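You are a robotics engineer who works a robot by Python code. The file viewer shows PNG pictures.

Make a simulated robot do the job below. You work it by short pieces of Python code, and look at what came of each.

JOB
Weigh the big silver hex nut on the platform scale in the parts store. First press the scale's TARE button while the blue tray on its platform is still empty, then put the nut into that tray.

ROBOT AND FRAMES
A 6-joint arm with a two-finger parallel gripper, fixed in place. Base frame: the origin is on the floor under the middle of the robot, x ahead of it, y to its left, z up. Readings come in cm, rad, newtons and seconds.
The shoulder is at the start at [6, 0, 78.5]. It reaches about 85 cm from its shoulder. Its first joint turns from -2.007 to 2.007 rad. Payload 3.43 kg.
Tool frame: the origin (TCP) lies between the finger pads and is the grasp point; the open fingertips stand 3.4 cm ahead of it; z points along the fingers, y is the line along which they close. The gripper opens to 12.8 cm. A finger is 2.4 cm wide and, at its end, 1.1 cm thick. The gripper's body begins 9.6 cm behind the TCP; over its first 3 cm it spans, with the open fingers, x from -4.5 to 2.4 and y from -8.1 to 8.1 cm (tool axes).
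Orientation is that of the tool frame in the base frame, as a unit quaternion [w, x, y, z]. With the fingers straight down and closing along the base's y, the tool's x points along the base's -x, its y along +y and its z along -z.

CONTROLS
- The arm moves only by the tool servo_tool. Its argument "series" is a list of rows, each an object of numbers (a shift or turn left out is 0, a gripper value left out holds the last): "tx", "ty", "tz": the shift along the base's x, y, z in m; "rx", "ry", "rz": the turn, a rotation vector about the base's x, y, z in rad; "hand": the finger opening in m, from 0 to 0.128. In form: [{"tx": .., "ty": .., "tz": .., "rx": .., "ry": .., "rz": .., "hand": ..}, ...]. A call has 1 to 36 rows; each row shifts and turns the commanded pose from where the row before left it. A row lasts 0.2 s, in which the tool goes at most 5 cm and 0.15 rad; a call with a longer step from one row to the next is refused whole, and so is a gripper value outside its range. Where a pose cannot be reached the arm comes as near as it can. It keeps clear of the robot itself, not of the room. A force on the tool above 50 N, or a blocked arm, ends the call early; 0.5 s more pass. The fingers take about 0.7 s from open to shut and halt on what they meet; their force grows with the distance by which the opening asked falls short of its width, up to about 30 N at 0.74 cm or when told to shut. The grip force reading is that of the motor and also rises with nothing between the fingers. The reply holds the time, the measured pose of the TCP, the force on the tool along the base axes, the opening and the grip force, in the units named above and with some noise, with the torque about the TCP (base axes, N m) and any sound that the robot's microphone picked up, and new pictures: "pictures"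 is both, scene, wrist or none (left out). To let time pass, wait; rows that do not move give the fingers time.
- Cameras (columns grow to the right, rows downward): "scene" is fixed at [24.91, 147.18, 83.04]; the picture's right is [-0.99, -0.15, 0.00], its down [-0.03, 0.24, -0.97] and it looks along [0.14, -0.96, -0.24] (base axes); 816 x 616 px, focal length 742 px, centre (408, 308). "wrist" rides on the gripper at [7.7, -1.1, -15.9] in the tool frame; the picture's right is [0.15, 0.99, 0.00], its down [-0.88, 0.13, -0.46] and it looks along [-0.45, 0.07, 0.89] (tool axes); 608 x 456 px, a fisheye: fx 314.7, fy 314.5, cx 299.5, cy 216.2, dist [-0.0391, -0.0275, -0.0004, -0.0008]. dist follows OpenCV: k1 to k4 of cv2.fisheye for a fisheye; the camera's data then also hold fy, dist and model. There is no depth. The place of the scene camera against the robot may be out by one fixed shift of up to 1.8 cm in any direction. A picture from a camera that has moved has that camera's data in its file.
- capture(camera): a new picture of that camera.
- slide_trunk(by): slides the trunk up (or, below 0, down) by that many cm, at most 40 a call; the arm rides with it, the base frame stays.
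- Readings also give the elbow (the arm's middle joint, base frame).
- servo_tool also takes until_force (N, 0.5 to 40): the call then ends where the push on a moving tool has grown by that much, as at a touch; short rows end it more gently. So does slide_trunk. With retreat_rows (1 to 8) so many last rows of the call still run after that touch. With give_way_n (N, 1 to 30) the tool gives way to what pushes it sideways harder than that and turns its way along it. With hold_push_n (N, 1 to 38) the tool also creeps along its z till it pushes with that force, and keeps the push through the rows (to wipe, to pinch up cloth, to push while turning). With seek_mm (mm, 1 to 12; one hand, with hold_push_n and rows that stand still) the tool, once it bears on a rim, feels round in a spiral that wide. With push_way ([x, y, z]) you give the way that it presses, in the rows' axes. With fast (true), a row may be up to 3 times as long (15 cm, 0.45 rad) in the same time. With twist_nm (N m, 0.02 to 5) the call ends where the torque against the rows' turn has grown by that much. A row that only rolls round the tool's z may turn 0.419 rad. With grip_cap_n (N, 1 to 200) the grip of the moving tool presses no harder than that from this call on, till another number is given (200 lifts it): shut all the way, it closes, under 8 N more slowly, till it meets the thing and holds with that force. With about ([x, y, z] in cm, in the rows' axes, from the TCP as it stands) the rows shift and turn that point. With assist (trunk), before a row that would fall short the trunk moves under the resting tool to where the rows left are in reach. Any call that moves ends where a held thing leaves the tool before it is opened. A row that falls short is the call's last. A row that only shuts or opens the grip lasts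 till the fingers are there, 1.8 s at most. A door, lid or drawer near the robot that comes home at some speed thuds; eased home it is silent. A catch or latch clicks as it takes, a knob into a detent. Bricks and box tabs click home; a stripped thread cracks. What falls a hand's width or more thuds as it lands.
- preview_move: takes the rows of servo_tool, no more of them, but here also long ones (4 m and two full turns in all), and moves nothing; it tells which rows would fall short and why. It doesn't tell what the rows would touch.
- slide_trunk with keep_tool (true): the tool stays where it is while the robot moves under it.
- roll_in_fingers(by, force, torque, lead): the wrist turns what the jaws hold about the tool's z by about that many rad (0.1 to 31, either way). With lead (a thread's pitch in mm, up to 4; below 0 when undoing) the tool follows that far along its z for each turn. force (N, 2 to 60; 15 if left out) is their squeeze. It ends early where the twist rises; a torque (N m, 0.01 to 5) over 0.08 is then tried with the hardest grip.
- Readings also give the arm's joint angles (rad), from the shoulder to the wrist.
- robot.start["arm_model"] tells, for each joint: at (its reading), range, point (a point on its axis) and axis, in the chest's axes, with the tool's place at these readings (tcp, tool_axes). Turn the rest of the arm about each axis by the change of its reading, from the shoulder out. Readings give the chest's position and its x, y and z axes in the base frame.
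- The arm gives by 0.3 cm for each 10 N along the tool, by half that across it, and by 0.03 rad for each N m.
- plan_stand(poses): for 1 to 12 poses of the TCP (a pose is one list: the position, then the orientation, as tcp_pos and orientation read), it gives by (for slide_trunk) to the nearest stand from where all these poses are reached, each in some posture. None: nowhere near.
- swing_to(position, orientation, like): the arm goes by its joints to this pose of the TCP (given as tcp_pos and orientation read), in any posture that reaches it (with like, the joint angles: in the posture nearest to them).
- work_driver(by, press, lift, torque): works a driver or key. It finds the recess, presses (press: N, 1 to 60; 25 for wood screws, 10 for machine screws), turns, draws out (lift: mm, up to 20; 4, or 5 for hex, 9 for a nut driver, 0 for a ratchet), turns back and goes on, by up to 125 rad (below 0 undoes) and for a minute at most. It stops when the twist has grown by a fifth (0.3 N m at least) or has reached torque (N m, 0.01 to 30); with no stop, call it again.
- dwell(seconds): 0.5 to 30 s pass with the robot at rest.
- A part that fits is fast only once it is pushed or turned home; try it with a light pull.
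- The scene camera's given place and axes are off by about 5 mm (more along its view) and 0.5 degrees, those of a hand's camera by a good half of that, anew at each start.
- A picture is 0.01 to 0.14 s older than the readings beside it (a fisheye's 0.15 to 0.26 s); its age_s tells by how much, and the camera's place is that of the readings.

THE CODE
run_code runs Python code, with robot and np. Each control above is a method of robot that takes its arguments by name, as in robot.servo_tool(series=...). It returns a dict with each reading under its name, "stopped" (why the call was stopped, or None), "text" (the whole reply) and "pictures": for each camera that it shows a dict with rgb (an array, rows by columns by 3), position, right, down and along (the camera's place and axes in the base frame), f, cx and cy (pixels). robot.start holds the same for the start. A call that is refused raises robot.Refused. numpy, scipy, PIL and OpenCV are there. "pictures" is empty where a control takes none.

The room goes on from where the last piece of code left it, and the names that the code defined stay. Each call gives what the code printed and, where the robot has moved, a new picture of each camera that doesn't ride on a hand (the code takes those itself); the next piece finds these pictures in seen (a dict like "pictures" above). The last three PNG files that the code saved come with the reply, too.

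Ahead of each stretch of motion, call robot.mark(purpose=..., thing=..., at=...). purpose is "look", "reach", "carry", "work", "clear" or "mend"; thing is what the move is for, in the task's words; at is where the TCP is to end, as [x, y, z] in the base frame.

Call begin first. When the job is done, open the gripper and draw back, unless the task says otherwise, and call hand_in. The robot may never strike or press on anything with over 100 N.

Request:
begin()

```text
The code runs in /workdir/runs/start0.
time: 0.0
tcp_pos: [42.53, 6.15, 88.68]
orientation: [0.0, 0.0, 1.0, 0.0]
ft_force: [0.3, 0.3, 0.8]
wrist_torque: [0.0, -0.02, 0.0]
grip_width: 12.79
finger_force: 0.1
joint angles: [-0.164, 0.124, 0.0, 1.358, 0.0, 1.66, 0.164]
elbow: [13.18, 0.95, 107.66]
trunk travel left (down, up): [-46.5, 52.5]
chest position: [0.08, -0.12, 78.47]
chest axes: [[1.0, 0.0002, 0.0], [-0.0002, 1.0, 0.0], [0.0, 0.0, 1.0]]
at 0 s; pictures: scene
```

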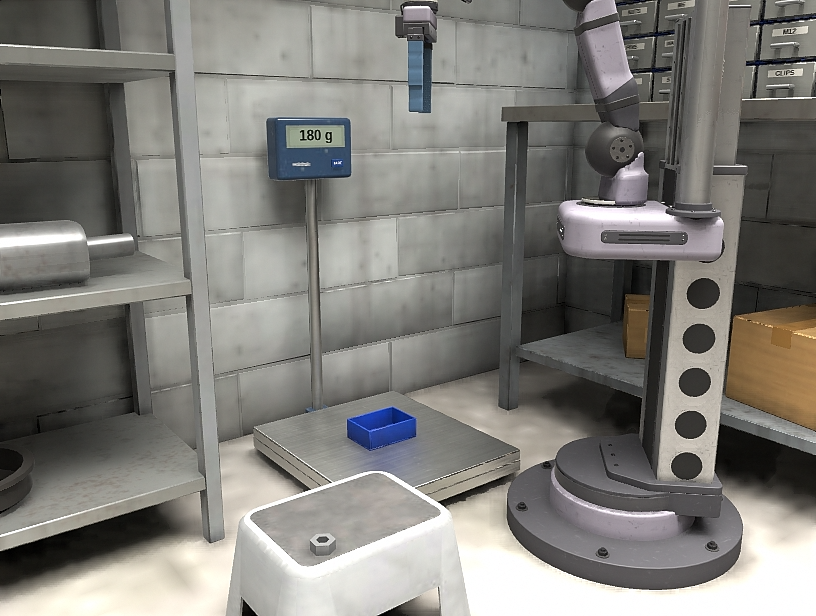

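```python
from PIL import Image
import json
print({k:v for k,v in robot.start.items() if k not in('pictures',)})
s=robot.capture(camera='scene'); w=robot.capture(camera='wrist')
S=s['pictures']['scene']; W=w['pictures']['wrist']
for P in (S,W): print({k:v for k,v in P.items() if k!='rgb'})
Image.fromarray(W['rgb']).resize((1216,912),Image.LANCZOS).save('w0.png')
Image.fromarray(S['rgb']).crop((250,100,370,200)).resize((1080,900),Image.LANCZOS).save('s_disp.png')
Image.fromarray(S['rgb']).crop((210,370,540,616)).resize((1320,984),Image.LANCZOS).save('s_low.png')
```

```text
{'stopped': None, 'text': 'time: 0.0\ntcp_pos: [42.53, 6.15, 88.68]\norientation: [0.0, 0.0, 1.0, 0.0]\nft_force: [0.3, 0.3, 0.8]\nwrist_torque: [0.0, -0.02, 0.0]\ngrip_width: 12.79\nfinger_force: 0.1\njoint angles: [-0.164, 0.124, 0.0, 1.358, 0.0, 1.66, 0.164]\nelbow: [13.18, 0.95, 107.66]\ntrunk travel left (down, up): [-46.5, 52.5]\nchest position: [0.08, -0.12, 78.47]\nchest axes: [[1.0, 0.0002, 0.0], [-0.0002, 1.0, 0.0], [0.0, 0.0, 1.0]]', 'time': 0.0, 'tcp_pos': [42.53, 6.15, 88.68], 'orientation': [0.0, 0.0, 1.0, 0.0], 'ft_force': [0.3, 0.3, 0.8], 'wrist_torque': [0.0, -0.02, 0.0], 'grip_width': 12.79, 'finger_force': 0.1, 'joint angles': [-0.164, 0.124, 0.0, 1.358, 0.0, 1.66, 0.164], 'elbow': [13.18, 0.95, 107.66], 'trunk travel left (down, up)': [-46.5, 52.5], 'chest position': [0.08, -0.12, 78.47], 'chest axes': [[1.0, 0.0002, 0.0], [-0.0002, 1.0, 0.0], [0.0, 0.0, 1.0]], 'arm_model': {'at': [-0.16493, 0.12409, 0.0, 1.35752, 0.0, 1.65998, 0.16476], 'range': [[-1.95477, 1.95477], [-0.31416, 2.70526], [0.0, 0.0], [0.03491, 2.56563], [-2.86234, 2.86234], [-2.00713, 2.00713], [-3.00197, 3.00197]], 'point': [[6.0, 0.0, -10.0], [6.0, 0.0, 0.0], [7.09, 0.18, 8.84], [13.05, 1.17, 29.04], [22.27, 2.71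, 33.39], [42.52, 6.07, 35.22], [42.52, 6.07, 28.22]], 'axis': [[0.0, 0.0, -1.0], [-0.1641, 0.9864, 0.0], [0.0, 0.0, 0.0], [-0.1641, 0.9864, 0.0], [0.9825, 0.1635, 0.0891], [-0.1641, 0.9864, 0.0], [0.0001, 0.0, -1.0]], 'slides': [False, False, False, False, False, False, False], 'tcp': [42.52, 6.07, 10.12], 'tool_axes': [[-1.0, -0.0002, -0.0001], [-0.0002, 1.0, 0.0], [0.0001, 0.0, -1.0]]}}
{'position': array([ 24.91, 147.18,  83.04]), 'right': array([-0.9894, -0.1454,  0.    ]), 'down': array([-0.0347,  0.236 , -0.9711]), 'along': array([ 0.1412, -0.9608, -0.2386]), 'f': 742.3, 'cx': 408.0, 'cy': 308.0, 'age_s': 0.082}
{'position': array([ 34.97,   4.82, 104.52]), 'right': array([-1.467e-01,  9.892e-01, -3.000e-04]), 'down': array([0.8806, 0.1307, 0.4555]), 'along': array([ 0.4506,  0.0665, -0.8903]), 'f': 314.7, 'cx': 299.5, 'cy': 216.2, 'fy': 314.5, 'dist': array([-0.0391, -0.0275, -0.0004, -0.0008]), 'model': 'fisheye', 'age_s': 0.213}
at 0 s; pictures: w0.png, s_disp.png, s_low.png
```

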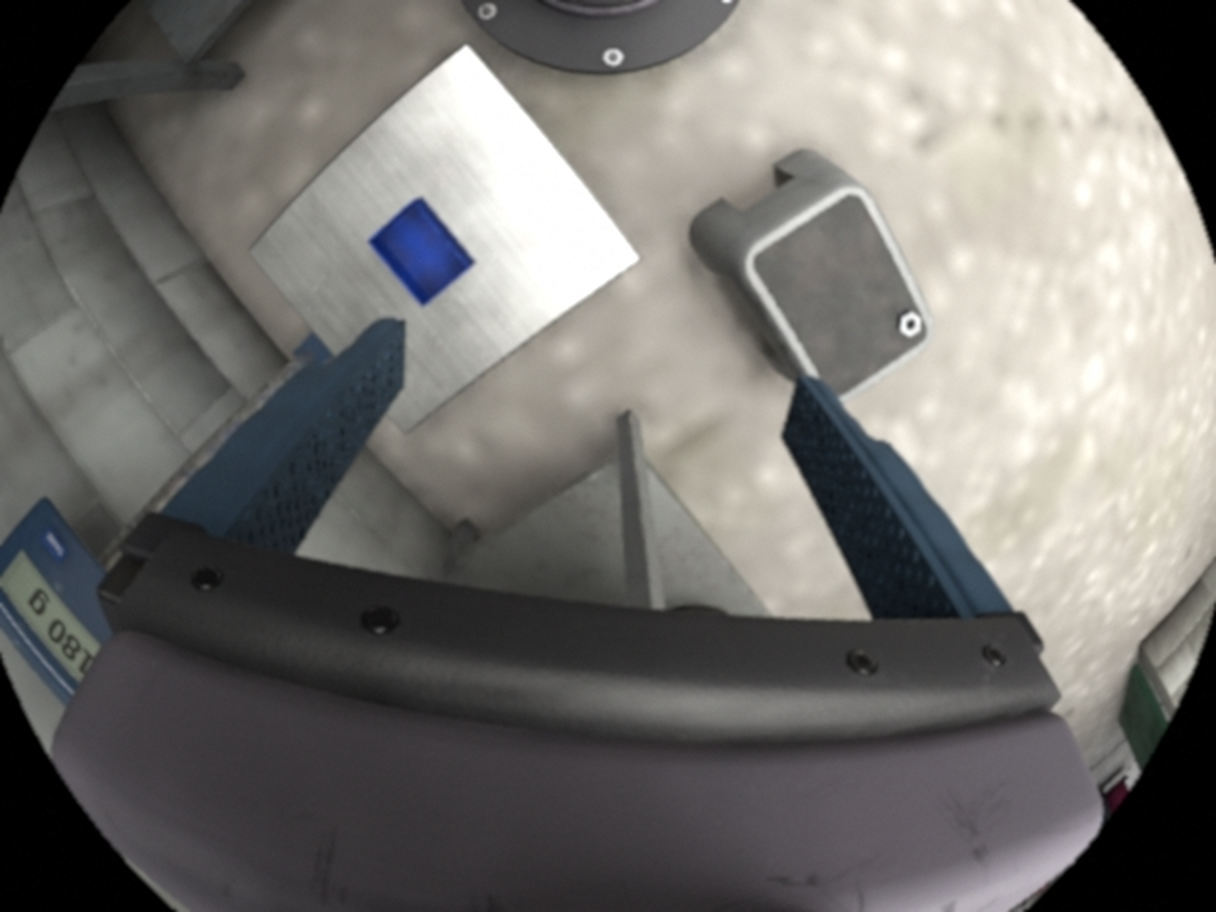

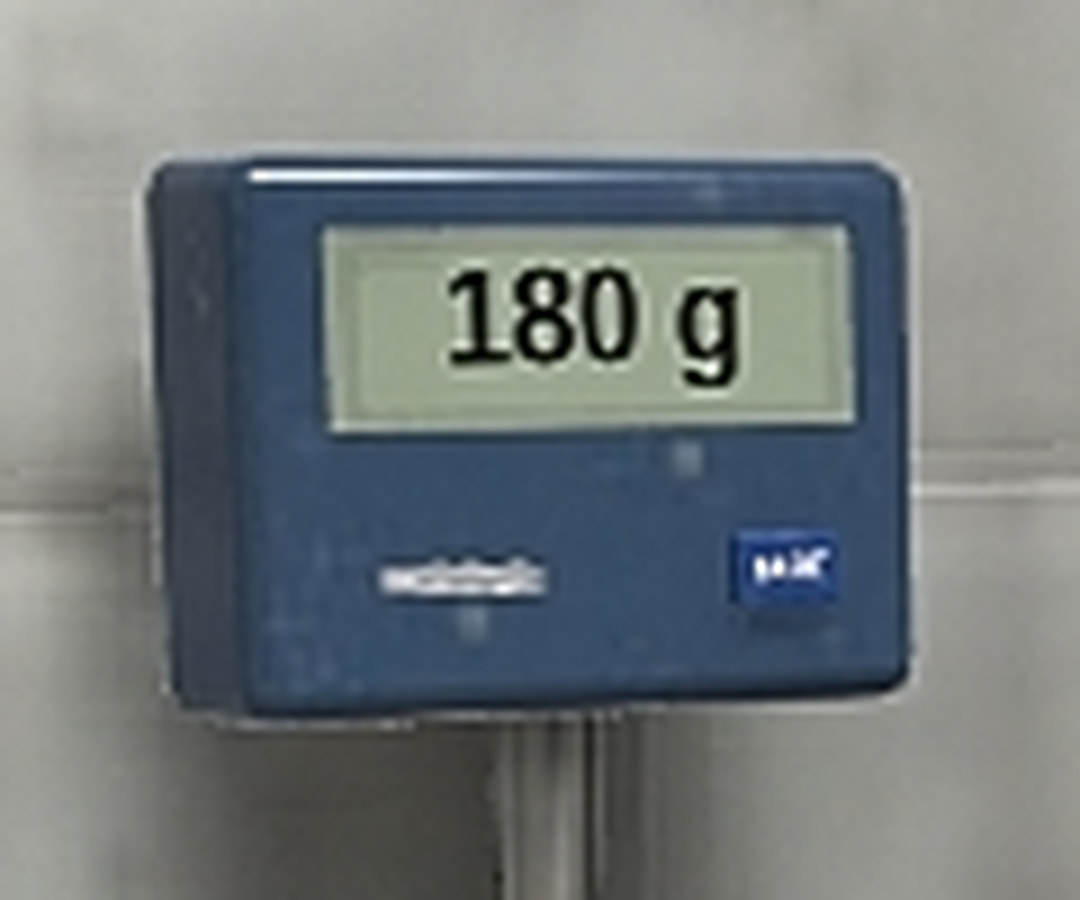

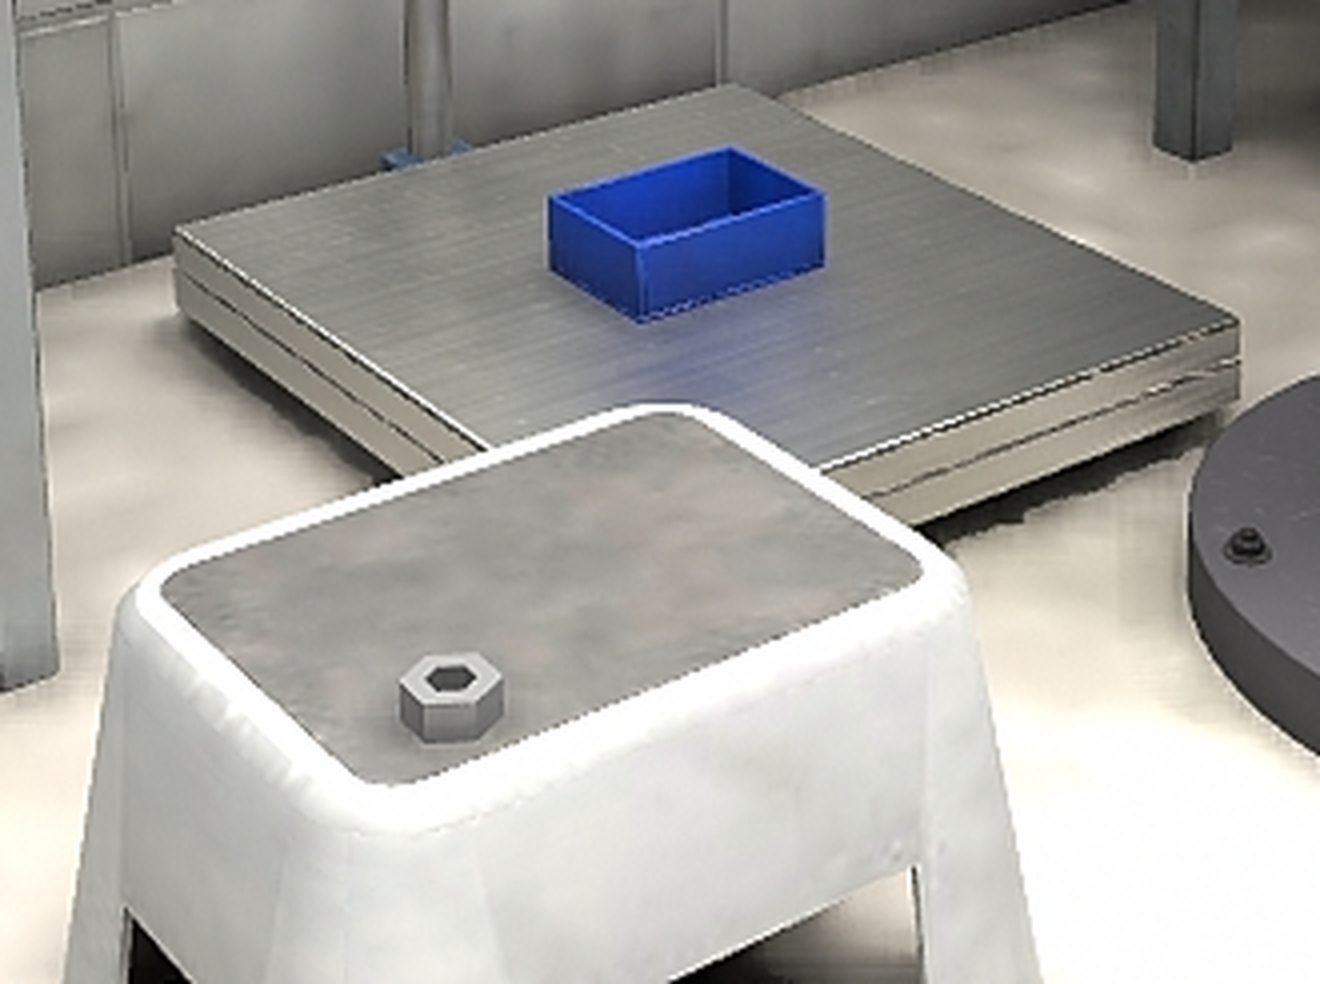

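```python
import cv2
from scipy.spatial.transform import Rotation as R
np.set_printoptions(precision=3,suppress=True)
def ray(P,u,v):
    if P.get('model')=='fisheye':
        K=np.array([[P['f'],0,P['cx']],[0,P['fy'],P['cy']],[0,0,1.]])
        xd=(u-P['cx'])/P['f']; yd=(v-P['cy'])/P['fy']; rd=np.hypot(xd,yd)
        k=P['dist']; th=rd
        for _ in range(50):
            f=th*(1+k[0]*th**2+k[1]*th**4+k[2]*th**6+k[3]*th**8)-rd
            df=1+3*k[0]*th**2+5*k[1]*th**4+7*k[2]*th**6+9*k[3]*th**8
            th-=f/df
        d=np.array([np.sin(th)*xd/max(rd,1e-9),np.sin(th)*yd/max(rd,1e-9),np.cos(th)])
    else:
        d=np.array([(u-P['cx'])/P['f'],(v-P['cy'])/P['f'],1.])
    d=d[0]*np.array(P['right'])+d[1]*np.array(P['down'])+d[2]*np.array(P['along'])
    return np.array(P['position'],float),d/np.linalg.norm(d)
def proj(P,X):
    d=np.array(X,float)-P['position']
    x,y,z=d@P['right'],d@P['down'],d@P['along']
    if P.get('model')=='fisheye':
        r=np.hypot(x,y); th=np.arctan2(r,z);k=P['dist']
        rd=th*(1+k[0]*th**2+k[1]*th**4+k[2]*th**6+k[3]*th**8)
        return np.array([P['cx']+P['f']*rd*x/r,P['cy']+P['fy']*rd*y/r])
    return np.array([P['cx']+P['f']*x/z,P['cy']+P['f']*y/z])
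def tri(*rays):
    A=np.zeros((3,3));b=np.zeros(3)
    for o,d in rays:
        M=np.eye(3)-np.outer(d,d);A+=M;b+=M@o
    X=np.linalg.solve(A,b)
    return X,[round(float(np.linalg.norm(np.cross(X-o,d))),2) for o,d in rays]
def onz(r,z):
    o,d=r; return o+d*(z-o[2])/d[2]
def crop(P,box,sc,name):
    im=Image.fromarray(P['rgb']).crop(box); im=im.resize((im.width*sc,im.height*sc),Image.BICUBIC); im.save(name)
pts={'tare':((337.4,163.1),(27,271.5)),'nut':((322.75,539.5),(455,161.7)),
'trayA':((210+549/4,370+196/4),(212,152)),'trayB':((210+640/4,370+245/4),(237,130)),'trayC':((210+825/4,370+192/4),(211,99)),'trayD':((210+730/4,370+147/4),(184.5,120.5)),
'platA':((210+175/4,370+230/4),(203,216)),'platC':((210+1240/4,370+318/4),(233.5,22.5)),'platD':((210+730/4,370+85/4),(124.5,125.5)),
'lcd_br':((250+855/9,100+422/9),(11,275.5)),'disp_br':((250+910/9,100+690/9),(23,248.5)),
'shelfleg':((215,540),(313,206))}
for k,(a,b) in pts.items(): print(k,*tri(ray(S,*a),ray(W,*b)))
crop(W,(0,230,90,370),8,'w_disp.png')
crop(W,(400,110,490,200),10,'w_nut.png')
crop(S,(380,0,480,130),7,'s_hand.png')
print(proj(S,[42.53,6.15+6.4,88.68-3.4]),proj(S,[42.53,6.15-6.4,88.68-3.4]))
```

```text
tare [ 71.447 -44.887  73.333] [0.36, 0.36]
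nut [51.253 53.    24.449] [0.06, 0.06]
trayA [ 63.651 -18.161  13.462] [0.54, 0.54]
trayB [ 56.188 -10.783  13.818] [0.88, 0.88]
trayC [ 46.937 -19.537  14.252] [0.45, 0.45]
trayD [ 54.203 -27.766  13.531] [0.4, 0.4]
platA [ 89.245 -22.069   8.001] [0.39, 0.39]
platC [ 22.155 -17.047   8.866] [0.18, 0.18]
platD [ 58.285 -53.378   8.119] [0.65, 0.65]
lcd_br [ 69.91  -46.757  77.52 ] [0.19, 0.19]
disp_br [ 68.782 -48.527  69.738] [0.21, 0.21]
shelfleg [83.731 17.052 -0.23 ] [0.6, 0.6]
[420.109 112.629] [428.692 113.746]
at 0 s; pictures: w_disp.png, w_nut.png, s_hand.png
```

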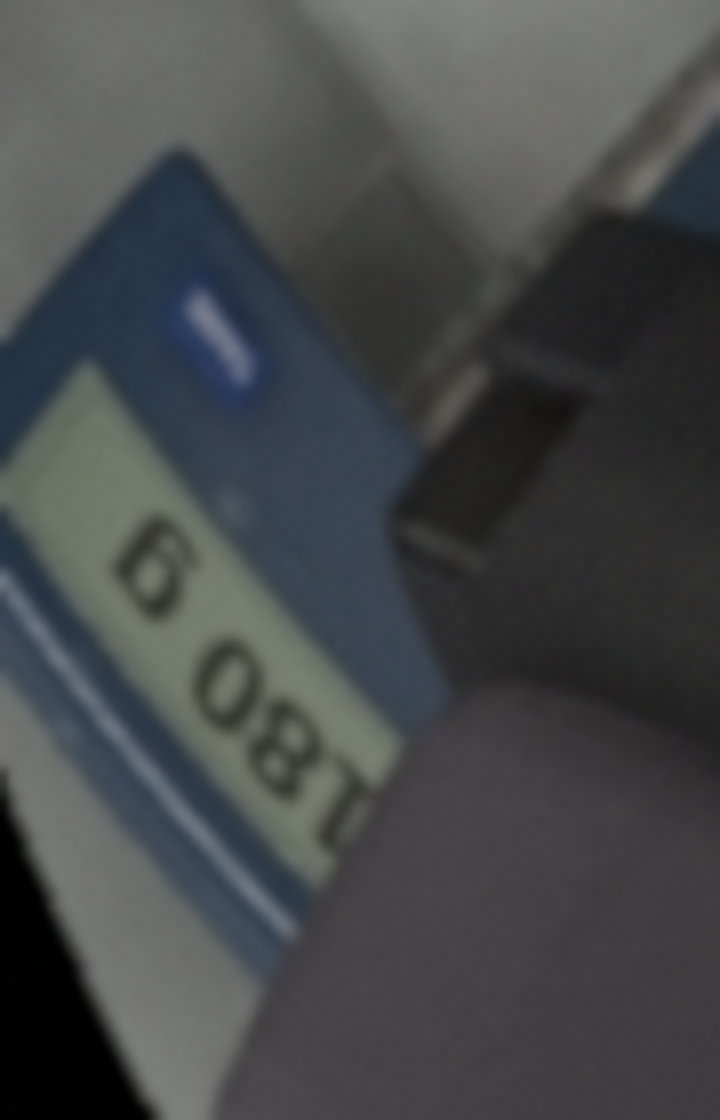

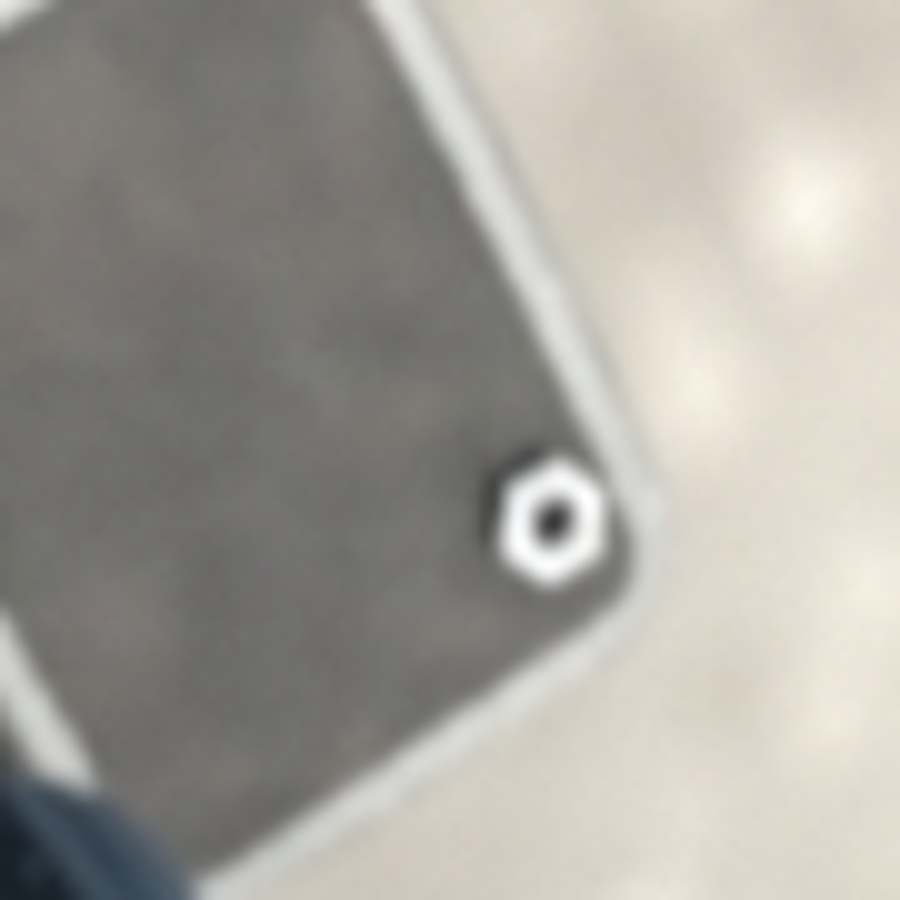

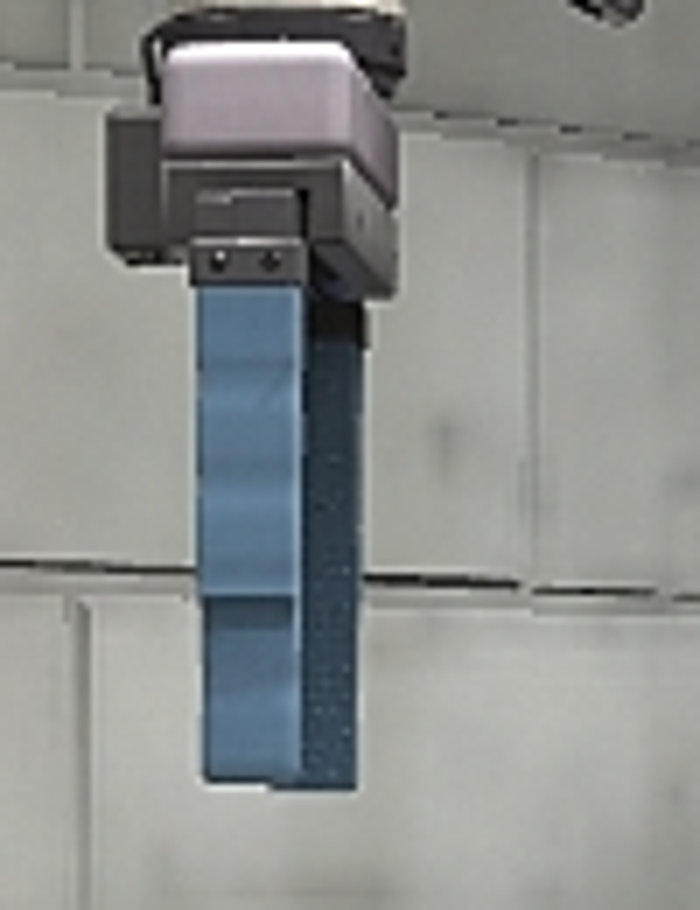

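```python
from scipy.optimize import least_squares
AM=robot.start['arm_model']
def fk(q,chest=(0.08,-0.12,78.47),pts=False):
    p=np.array(AM['tcp'],float); Rm=R.from_matrix(np.array(AM['tool_axes']).T)
    for i in reversed(range(7)):
        ax=np.array(AM['axis'][i]); 
        if np.linalg.norm(ax)==0: continue
        r=R.from_rotvec(ax/np.linalg.norm(ax)*(q[i]-AM['at'][i])); c=np.array(AM['point'][i])
        p=c+r.apply(p-c); Rm=r*Rm
    return p+np.array(chest),Rm
def ik(p,Rm,q0,chest=(0.08,-0.12,78.47)):
    def f(q):
        a,b=fk(q,chest); return np.r_[a-p,30*(b*Rm.inv()).as_rotvec(),q[2]]
    s=least_squares(f,q0); return s.x,np.linalg.norm(s.fun)
def Rq(o): return R.from_quat([o[1],o[2],o[3],o[0]])
def qR(Rm): x=Rm.as_quat(); return [x[3],x[0],x[1],x[2]]
Rdown=Rq([0,0,1,0])
def ori(az,tilt):  # azimuth, degrees below level
    return R.from_euler('z',az,degrees=True)*R.from_euler('y',-(90-tilt),degrees=True)*Rdown
def rows_from(poses,hands=None):
    out=[]
    for i in range(1,len(poses)):
        d=(poses[i][0]-poses[i-1][0])/100; r=(poses[i][1]*poses[i-1][1].inv()).as_rotvec()
        row=dict(tx=d[0],ty=d[1],tz=d[2],rx=r[0],ry=r[1],rz=r[2]); row={k:float(v) for k,v in row.items()}
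        if hands is not None and hands[i-1] is not None: row['hand']=float(hands[i-1])
        out.append(row)
    return out
def mx(rows): return max(np.linalg.norm([r['tx'],r['ty'],r['tz']]) for r in rows),max(np.linalg.norm([r['rx'],r['ry'],r['rz']]) for r in rows)
def ease(n,a=0.25):
    t=(np.arange(n)+.5)/n; v=np.minimum(1,np.minimum(t,1-t)/a); return np.r_[0,np.cumsum(v)/v.sum()]
def sray(u,v,P=None): return ray(S if P is None else P,u+4.0,v+0.8)
for k,(a,b) in pts.items(): print(k,*tri(sray(*a),ray(W,b[0]-.5,b[1]-.5)))
tare=tri(sray(337.4,163.1),ray(W,26.8,271.7))[0]
nrm=np.array([1,-1,0])/2**.5
Rp=ori(-45,8)
q0=np.array(robot.start['joint angles'])
for back in (0,10):
    p=tare-nrm*back-Rp.apply([0,0,3.4]); q1,e=ik(p,Rp,np.array([.5,.8,0,1.3,0,-.7,0])); print(back,p,q1,e)
pre=p
poses=[fk(q0+(q1-q0)*s) for s in ease(18)]
for a,b in poses: print(a,b.apply([0,0,1]))
rows=rows_from(poses,[max(0,0.128*(1-(i+1)/12)) for i in range(18)]); print(mx(rows))
print(robot.preview_move(series=rows)['text'])
```

```text
tare [ 70.64  -44.549  73.417] [0.07, 0.07]
nut [50.939 52.81  24.297] [0.18, 0.18]
trayA [ 63.122 -18.393  13.306] [0.12, 0.12]
trayB [ 55.686 -11.014  13.635] [0.48, 0.48]
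trayC [ 46.409 -19.795  14.023] [0.04, 0.04]
trayD [ 53.654 -28.037  13.322] [0.03, 0.03]
platA [ 88.654 -22.289   7.911] [0.02, 0.02]
platC [ 21.574 -17.335   8.533] [0.19, 0.19]
platD [ 57.666 -53.766   7.854] [0.15, 0.15]
lcd_br [ 69.066 -46.306  77.607] [0.23, 0.23]
disp_br [ 68.024 -48.275  69.805] [0.24, 0.24]
shelfleg [83.29  16.795 -0.396] [0.28, 0.28]
0 [ 68.274 -42.011  73.94 ] [ 0.499  0.896 -0.     1.374  0.506 -0.616 -0.383] 1.92071791970415e-14
10 [ 61.203 -34.94   73.94 ] [ 0.43   0.651  0.     1.867  0.473 -0.856 -0.272] 1.9080419000834545e-14
[42.595  5.914 88.579] [-0. -0. -1.]
[43.084  5.908 88.296] [ 0.011  0.006 -1.   ]
[44.54   5.862 87.466] [ 0.045  0.022 -0.999]
[46.931  5.682 86.145] [ 0.104  0.047 -0.993]
[50.189  5.193 84.432] [ 0.187  0.077 -0.979]
[54.181  4.116 82.46 ] [ 0.295  0.101 -0.95 ]
[57.885  2.487 80.741] [ 0.402  0.107 -0.909]
[61.213  0.274 79.261] [ 0.506  0.093 -0.858]
[64.07  -2.526 77.998] [ 0.601  0.058 -0.797]
[66.352 -5.882 76.933] [ 0.685  0.001 -0.729]
[67.961 -9.732 76.043] [ 0.753 -0.076 -0.654]
[ 68.809 -13.976  75.314] [ 0.801 -0.17  -0.574]
[ 68.827 -18.481  74.735] [ 0.827 -0.278 -0.489]
[ 67.977 -23.091  74.304] [ 0.828 -0.393 -0.401]
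[ 66.257 -27.627  74.026] [ 0.803 -0.509 -0.31 ]
[ 64.342 -30.986  73.921] [ 0.767 -0.597 -0.237]
[ 62.686 -33.243  73.909] [ 0.732 -0.656 -0.183]
[ 61.586 -34.526  73.929] [ 0.709 -0.689 -0.15 ]
[ 61.203 -34.94   73.94 ] [ 0.7   -0.7   -0.139]
(np.float64(0.04859307864348308), np.float64(0.15034109798881404))
every row is in reach
at 0 s; pictures: scene
```

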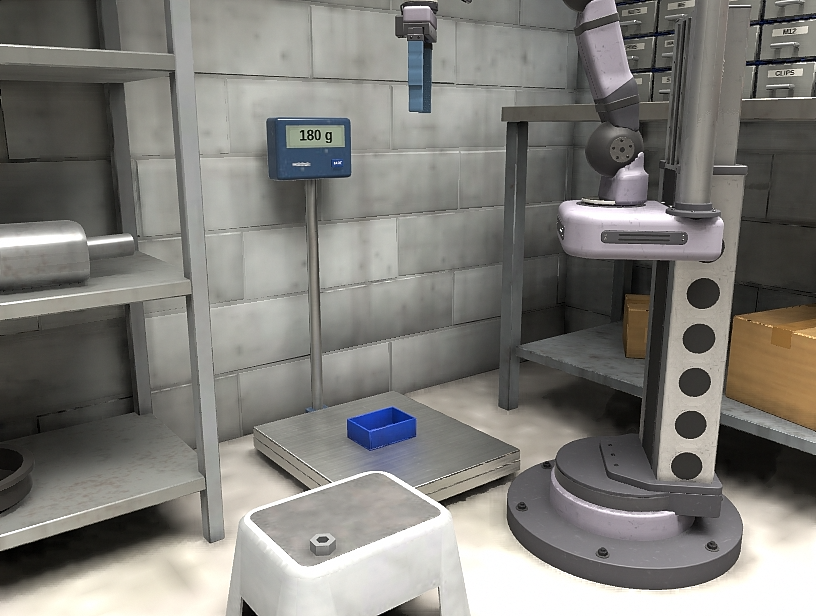

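```python
def wristpath(p0,R0,q0,p1,R1,q1,ctrl,n,chest=(0.08,-0.12,78.47),a=0.2):
    poses=[];qs=[]
    from math import comb
    C=[p0]+list(ctrl)+[p1]; m=len(C)-1
    for s in ease(n,a):
        p=sum(comb(m,i)*s**i*(1-s)**(m-i)*np.array(C[i],float) for i in range(m+1))
        q=q0+(q1-q0)*s
        def f(x):
            qq=q.copy(); qq[[0,1,3]]=x; return fk(qq,chest)[0]-p
        q[[0,1,3]]=least_squares(f,q[[0,1,3]]).x
        poses.append((p,fk(q,chest)[1])); qs.append(q)
    poses[0]=(np.array(p0,float),R0); poses[-1]=(np.array(p1,float),R1)
    return poses,np.array(qs)
p0=np.array(robot.start['tcp_pos'])
q0m=ik(p0,Rdown,q0)[0]
poses,qs=wristpath(p0,Rdown,q0m,pre,Rp,q1,[pre-nrm*12+[0,0,1]],17)
rows=rows_from(poses,[max(0,0.128*(1-(i+1)/10)) for i in range(17)]); print(mx(rows)); print(qs)
pv=robot.preview_move(series=rows)['text']; print(pv)
if 'every row is in reach' in pv and mx(rows)[0]<0.05 and mx(rows)[1]<0.15:
    robot.mark(purpose='reach',thing="the scale's TARE button",at=[float(x) for x in pre])
    r=robot.servo_tool(series=rows); print(r['text'])
    cmd=(pre.copy(),Rp)
    import time; time.sleep(0.4)
    r1=robot.capture(camera='wrist'); W1=r1['pictures']['wrist']
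    crop(W1,(0,0,608,456),2,'w1.png')
```

```text
(np.float64(0.04876872154908158), np.float64(0.1533093628928415))
[[-0.171  0.124  0.     1.355  0.     1.663  0.171]
 [-0.148  0.112  0.     1.379  0.005  1.636  0.166]
 [-0.08   0.081  0.     1.448  0.02   1.554  0.152]
 [ 0.025  0.039  0.     1.549  0.046  1.419  0.128]
 [ 0.151  0.003  0.     1.665  0.081  1.234  0.095]
 [ 0.255 -0.012  0.     1.762  0.115  1.05   0.063]
 [ 0.337 -0.007  0.     1.84   0.15   0.865  0.03 ]
 [ 0.399  0.014  0.     1.903  0.185  0.68  -0.002]
 [ 0.444  0.05   0.     1.951  0.219  0.496 -0.035]
 [ 0.472  0.099  0.     1.986  0.254  0.311 -0.067]
 [ 0.487  0.159  0.     2.007  0.289  0.127 -0.099]
 [ 0.491  0.229  0.     2.015  0.323 -0.058 -0.132]
 [ 0.486  0.31   0.     2.009  0.358 -0.242 -0.164]
 [ 0.474  0.4    0.     1.989  0.393 -0.427 -0.197]
 [ 0.457  0.5    0.     1.951  0.427 -0.611 -0.229]
 [ 0.443  0.581  0.     1.91   0.453 -0.747 -0.253]
 [ 0.434  0.633  0.     1.878  0.468 -0.829 -0.267]
 [ 0.43   0.651  0.     1.867  0.473 -0.856 -0.272]]
every row is in reach
at 0 s; pictures: scene
```

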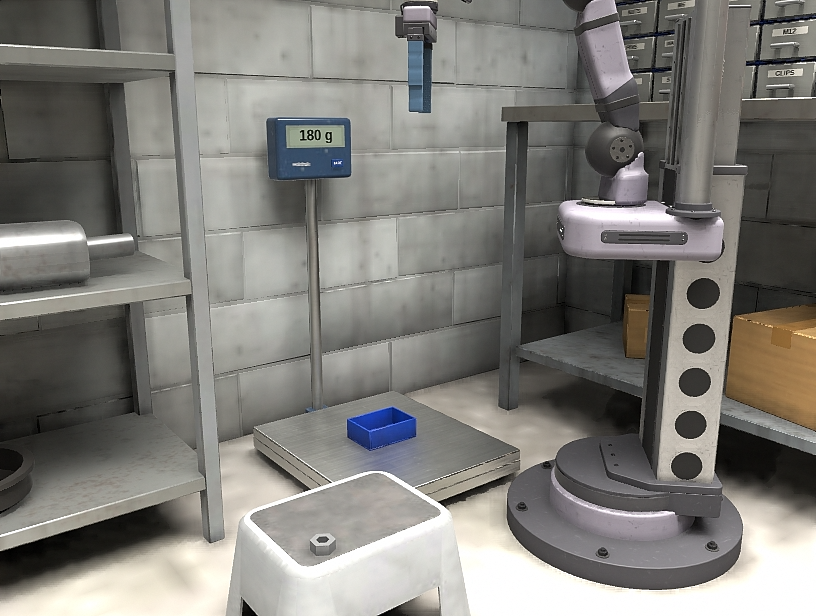

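```python
import time
poses,qs=wristpath(p0,Rdown,q0m,pre,Rp,q1,[pre-nrm*12+[0,0,1]],19)
rows=rows_from(poses,[max(0,0.128*(1-(i+1)/8)) for i in range(19)]); print(mx(rows))
pv=robot.preview_move(series=rows)['text']; print(pv)
if 'every row is in reach' in pv and mx(rows)[0]<0.05 and mx(rows)[1]<0.15:
    robot.mark(purpose='reach',thing="the scale's TARE button",at=[float(x) for x in pre])
    r=robot.servo_tool(series=rows); print(r['text'])
    cmd=(pre.copy(),Rp)
    time.sleep(0.4)
    r1=robot.capture(camera='wrist'); W1=r1['pictures']['wrist']; print(r1['text'])
    crop(W1,(0,0,608,456),2,'w1.png')
```

```text
(np.float64(0.04244933701068361), np.float64(0.1333854681202781))
every row is in reach
time: 4.3
tcp_pos: [61.1, -34.95, 73.85]
orientation: [0.607, 0.288, 0.697, -0.251]
ft_force: [1.0, 0.3, 0.4]
wrist_torque: [0.0, -0.01, -0.01]
grip_width: 0.0
finger_force: 23.2
joint angles: [0.435, 0.656, 0.0, 1.862, 0.464, -0.857, -0.265]
elbow: [24.98, -8.79, 100.05]
joints allow a turn about the tool's z of: [3.142, -2.618]
trunk travel left (down, up): [-46.5, 52.5]
chest position: [0.08, -0.12, 78.47]
chest axes: [[1.0, 0.0, 0.0], [0.0, 1.0, 0.0], [0.0, 0.0, 1.0]]
taken
at 4 s; pictures: scene, w1.png
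```

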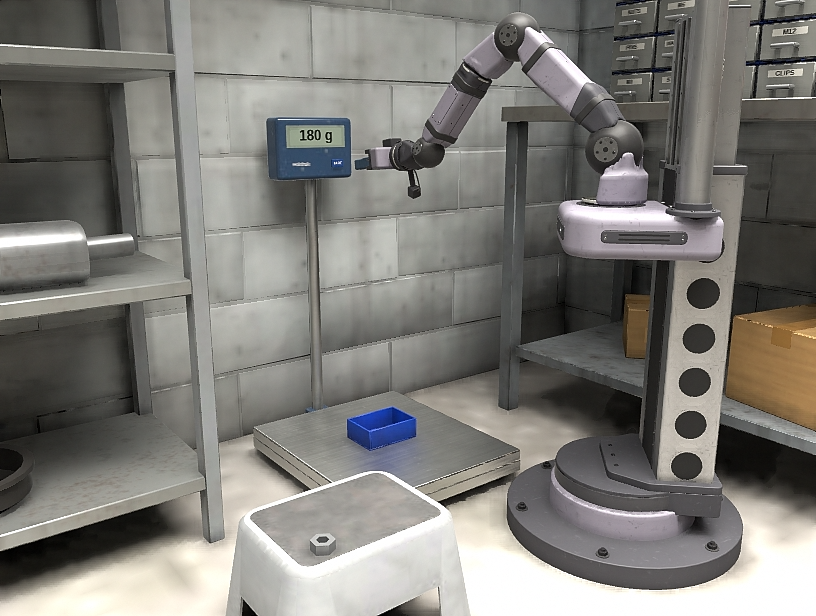

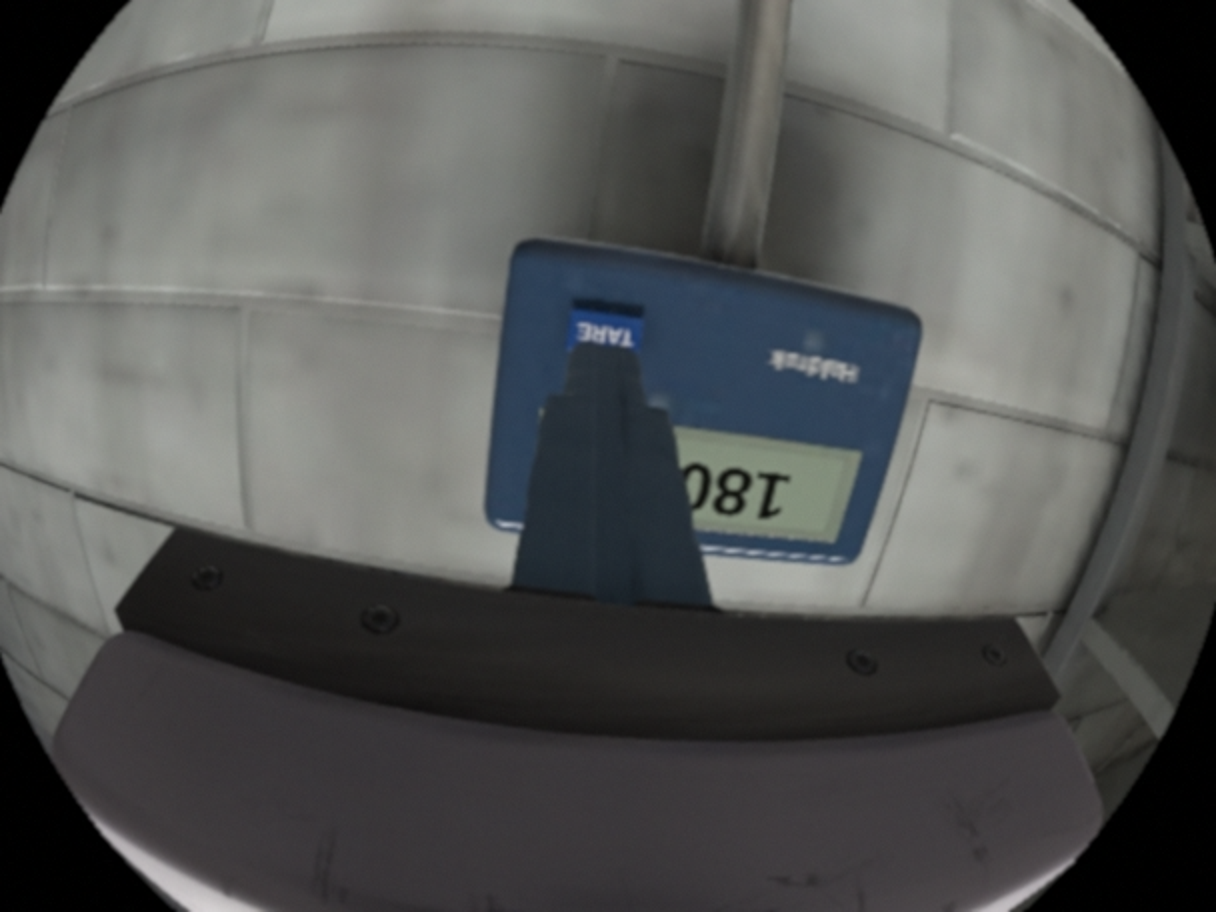

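```python
crop(W1,(260,130,350,210),10,'w1c.png')
print(proj(W1,tare))
print(tri(sray(337.4,163.1),ray(W,26.8,271.7),ray(W1,302.3,166.3)))
print(tri(ray(W,26.8,271.7),ray(W1,302.3,166.3)))
print(tri(sray(337.4,163.1),ray(W1,302.3,166.3)))
print('brand',tri(sray(250+462/9,100+578/9),ray(W1,406.5,182.5)))
print('lcd bl',tri(sray(250+330/9,100+433/9),ray(W1,430.7,225.3)))
print('lcd tl',tri(sray(250+323/9,100+230/9),ray(W1,417.5,271.3)))
Rm=Rq(r['orientation']);pm=np.array(r['tcp_pos'])
for x in ([1.2,0,3.4],[1.2,1.1,3.4],[1.2,-1.1,3.4]): print(proj(W1,pm+Rm.apply(x)))
print(proj(S,pm+Rm.apply([0,1.1,3.4]))-[4,.8])
crop(seen['scene'],(310,130,400,200),10,'s1c.png')
```

```text
[297.065 163.918]
(array([ 70.548, -43.885,  73.575]), [0.2, 0.24, 0.23])
(array([ 70.711, -43.986,  73.647]), [0.2, 0.2])
(array([ 70.298, -43.351,  73.447]), [0.01, 0.01])
brand (array([ 77.789, -35.946,  73.445]), [0.02, 0.02])
lcd bl (array([ 80.534, -33.062,  77.485]), [0.0, 0.0])
lcd tl (array([ 80.438, -32.917,  82.934]), [0.08, 0.08])
[301.066 171.311]
[317.986 173.701]
[284.039 169.006]
[354.804 164.899]
at 4 s; pictures: w1c.png, s1c.png
```

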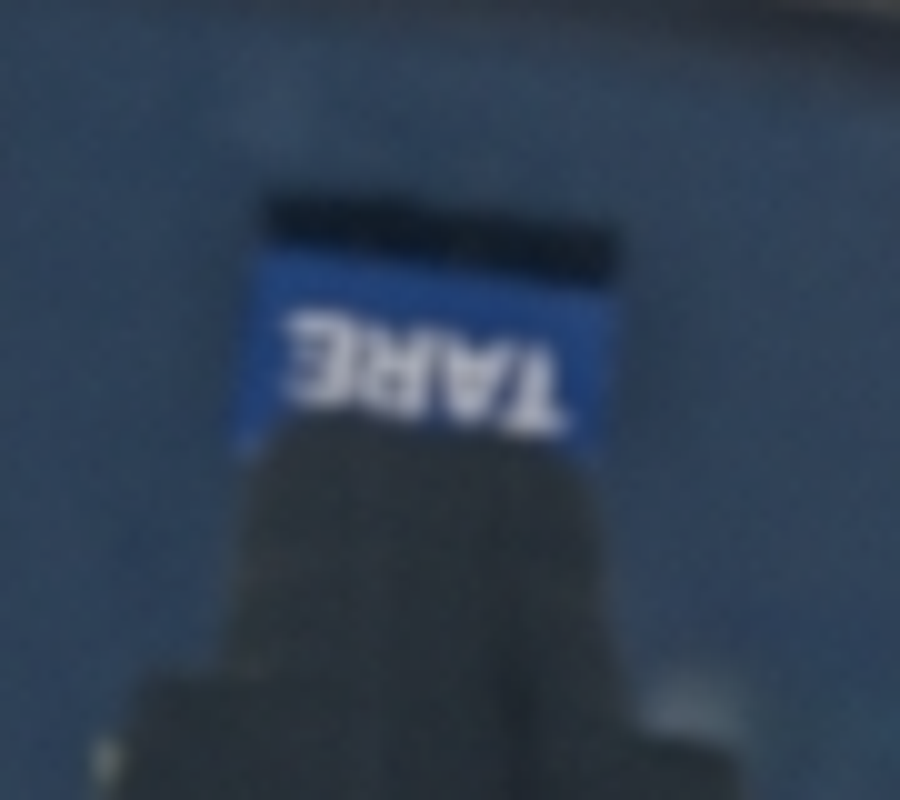

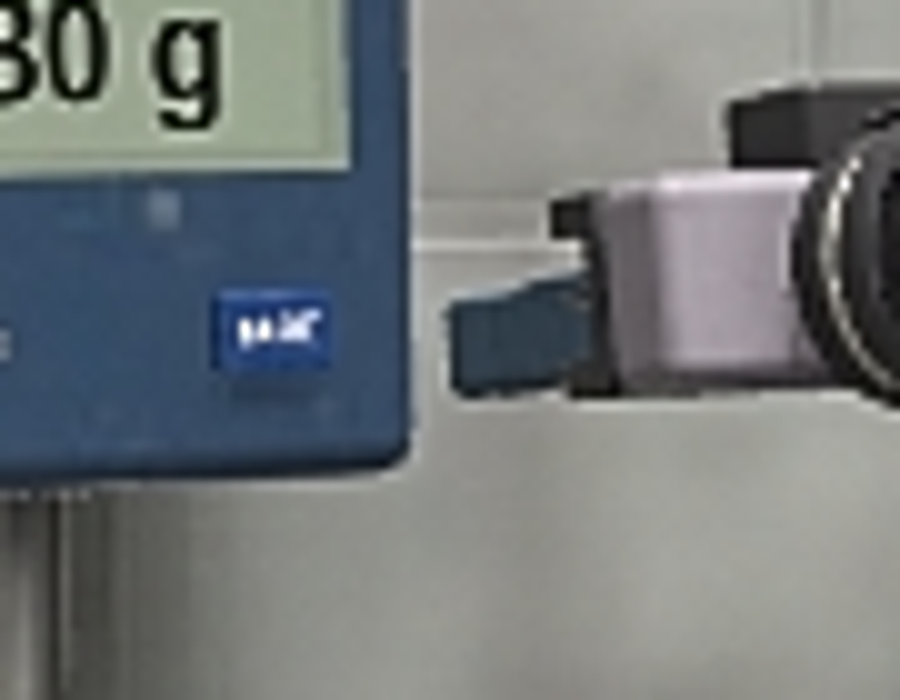

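```python
tare=np.array([70.42,-43.65,73.5])
touch=tare+[0,0,-0.45]-Rp.apply([0,0,3.4])
near=touch-nrm*1.6
def line(a,b,n,aa=0.35):
    rv=(b[1]*a[1].inv()).as_rotvec()
    return [(a[0]+(b[0]-a[0])*s,R.from_rotvec(rv*s)*a[1]) for s in ease(n,aa)]
L=lambda x:[float(v) for v in x]
robot.mark(purpose='reach',thing="the scale's TARE button",at=L(near))
r=robot.servo_tool(series=rows_from(line(cmd,(near,Rp),5))); print(r['tcp_pos'],r['ft_force'],r['stopped'])
robot.mark(purpose='work',thing="the scale's TARE button",at=L(touch+nrm*0.4))
st=lambda d:dict(tx=float(nrm[0]*d/100),ty=float(nrm[1]*d/100))
r=robot.servo_tool(series=[st(0.2)]*17+[st(-1.0),st(-1.5),st(-1.0)],until_force=6,retreat_rows=3,pictures='both'); print(r['text'])
crop(r['pictures']['wrist'],(0,0,608,456),2,'w2.png')
crop(r['pictures']['scene'],(250,100,420,210),6,'s2.png')
```

```text
[66.9, -40.19, 73.39] [0.0, 0.0, 0.3] None
time: 8.9
tcp_pos: [65.1, -38.49, 73.37]
orientation: [0.606, 0.288, 0.698, -0.25]
ft_force: [-0.1, 0.0, -0.7]
wrist_torque: [0.0, 0.02, 0.01]
grip_width: 0.0
finger_force: 22.7
joint angles: [0.466, 0.789, 0.0, 1.614, 0.475, -0.744, -0.316]
elbow: [27.19, -10.75, 96.93]
joints allow a turn about the tool's z of: [3.316, -2.618]
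a touch in row 8; it went on from row 18
trunk travel left (down, up): [-46.5, 52.5]
chest position: [0.09, -0.13, 78.47]
chest axes: [[1.0, 0.0, -0.0001], [0.0, 1.0, 0.0001], [0.0001, -0.0001, 1.0]]
heard: click
at 9 s; pictures: scene, w2.png, s2.png
```

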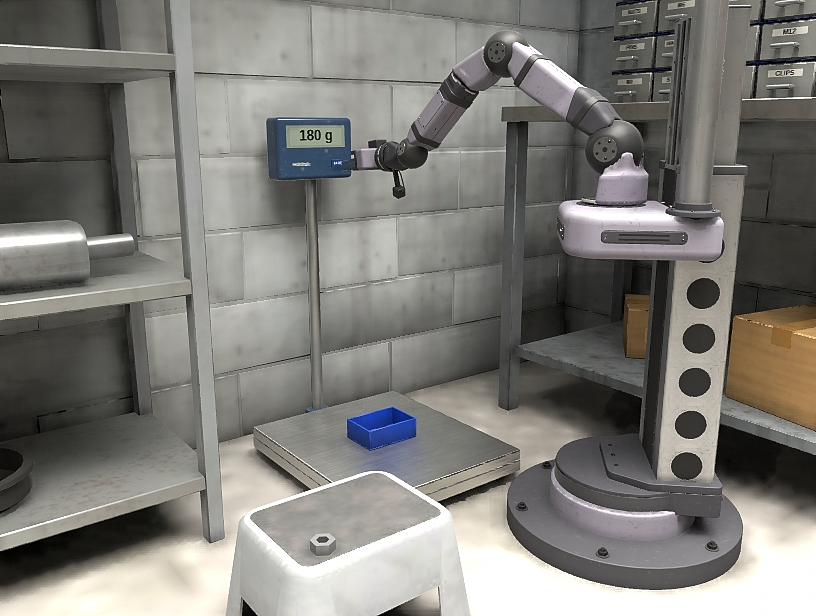

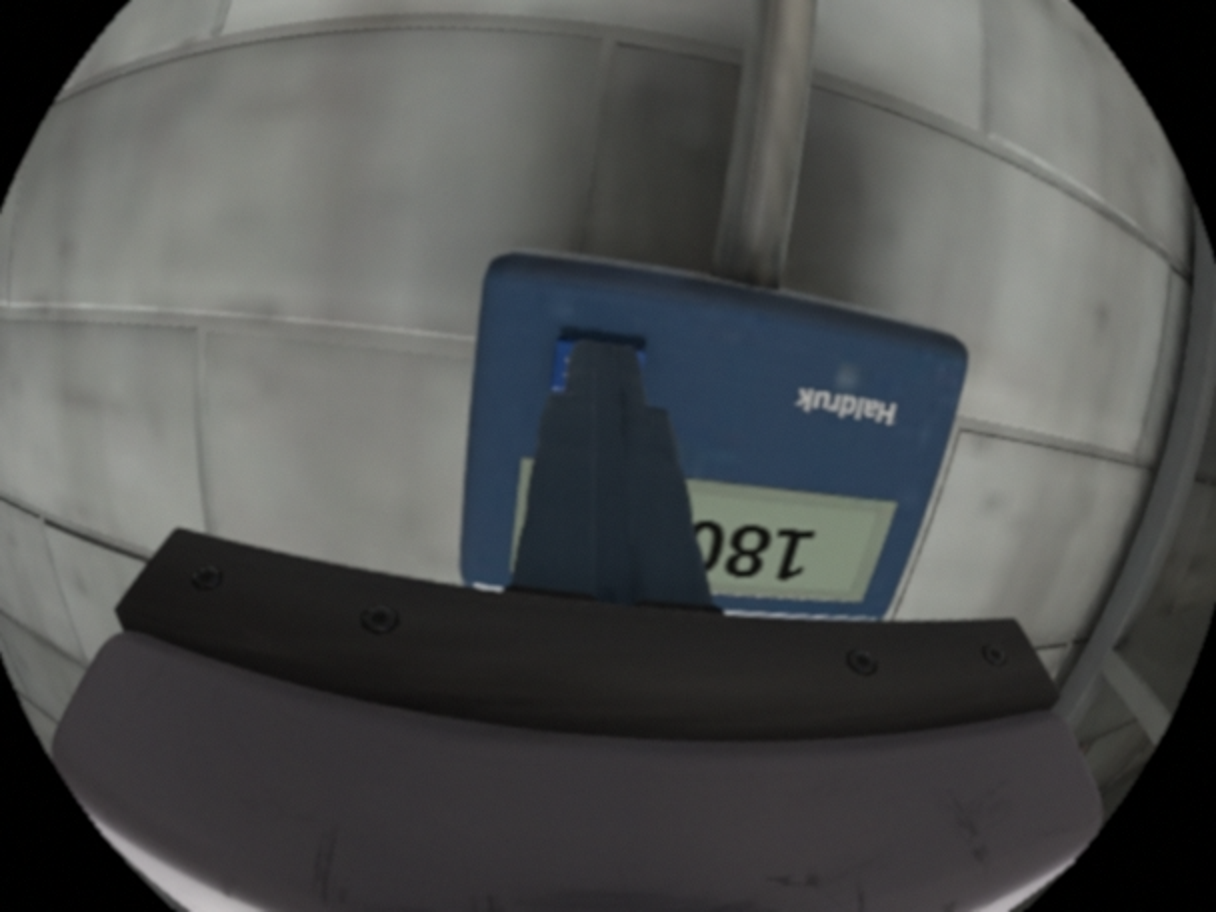

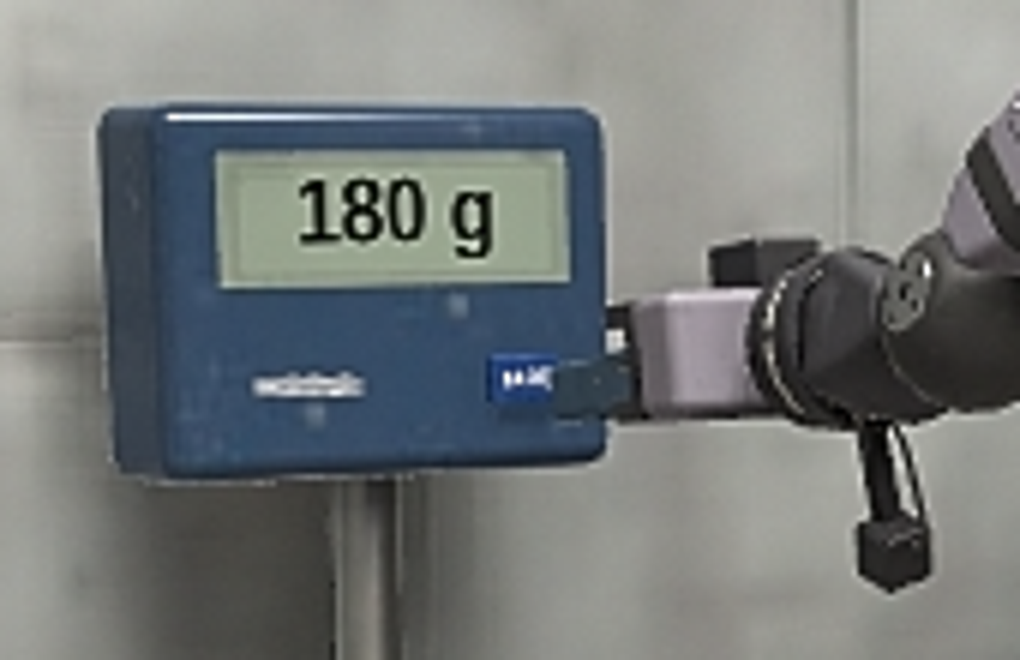

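```python
r=robot.dwell(seconds=1.5); print(r['text'])
S2=robot.capture(camera='scene')['pictures']['scene']
crop(S2,(250,100,420,210),6,'s2.png')
```

```text
time: 10.4
tcp_pos: [65.11, -38.52, 73.39]
orientation: [0.606, 0.288, 0.698, -0.25]
ft_force: [-0.4, -0.3, -0.7]
mean force: [-0.17, 0.02, 0.19]
wrist_torque: [-0.01, 0.01, -0.03]
grip_width: 0.0
finger_force: 23.2
joint angles: [0.466, 0.789, 0.0, 1.613, 0.476, -0.744, -0.318]
elbow: [27.19, -10.75, 96.93]
trunk travel left (down, up): [-46.5, 52.5]
chest position: [0.08, -0.12, 78.47]
chest axes: [[1.0, 0.0, 0.0], [0.0, 1.0, 0.0], [0.0, 0.0, 1.0]]
at 10 s; pictures: scene, s2.png
```

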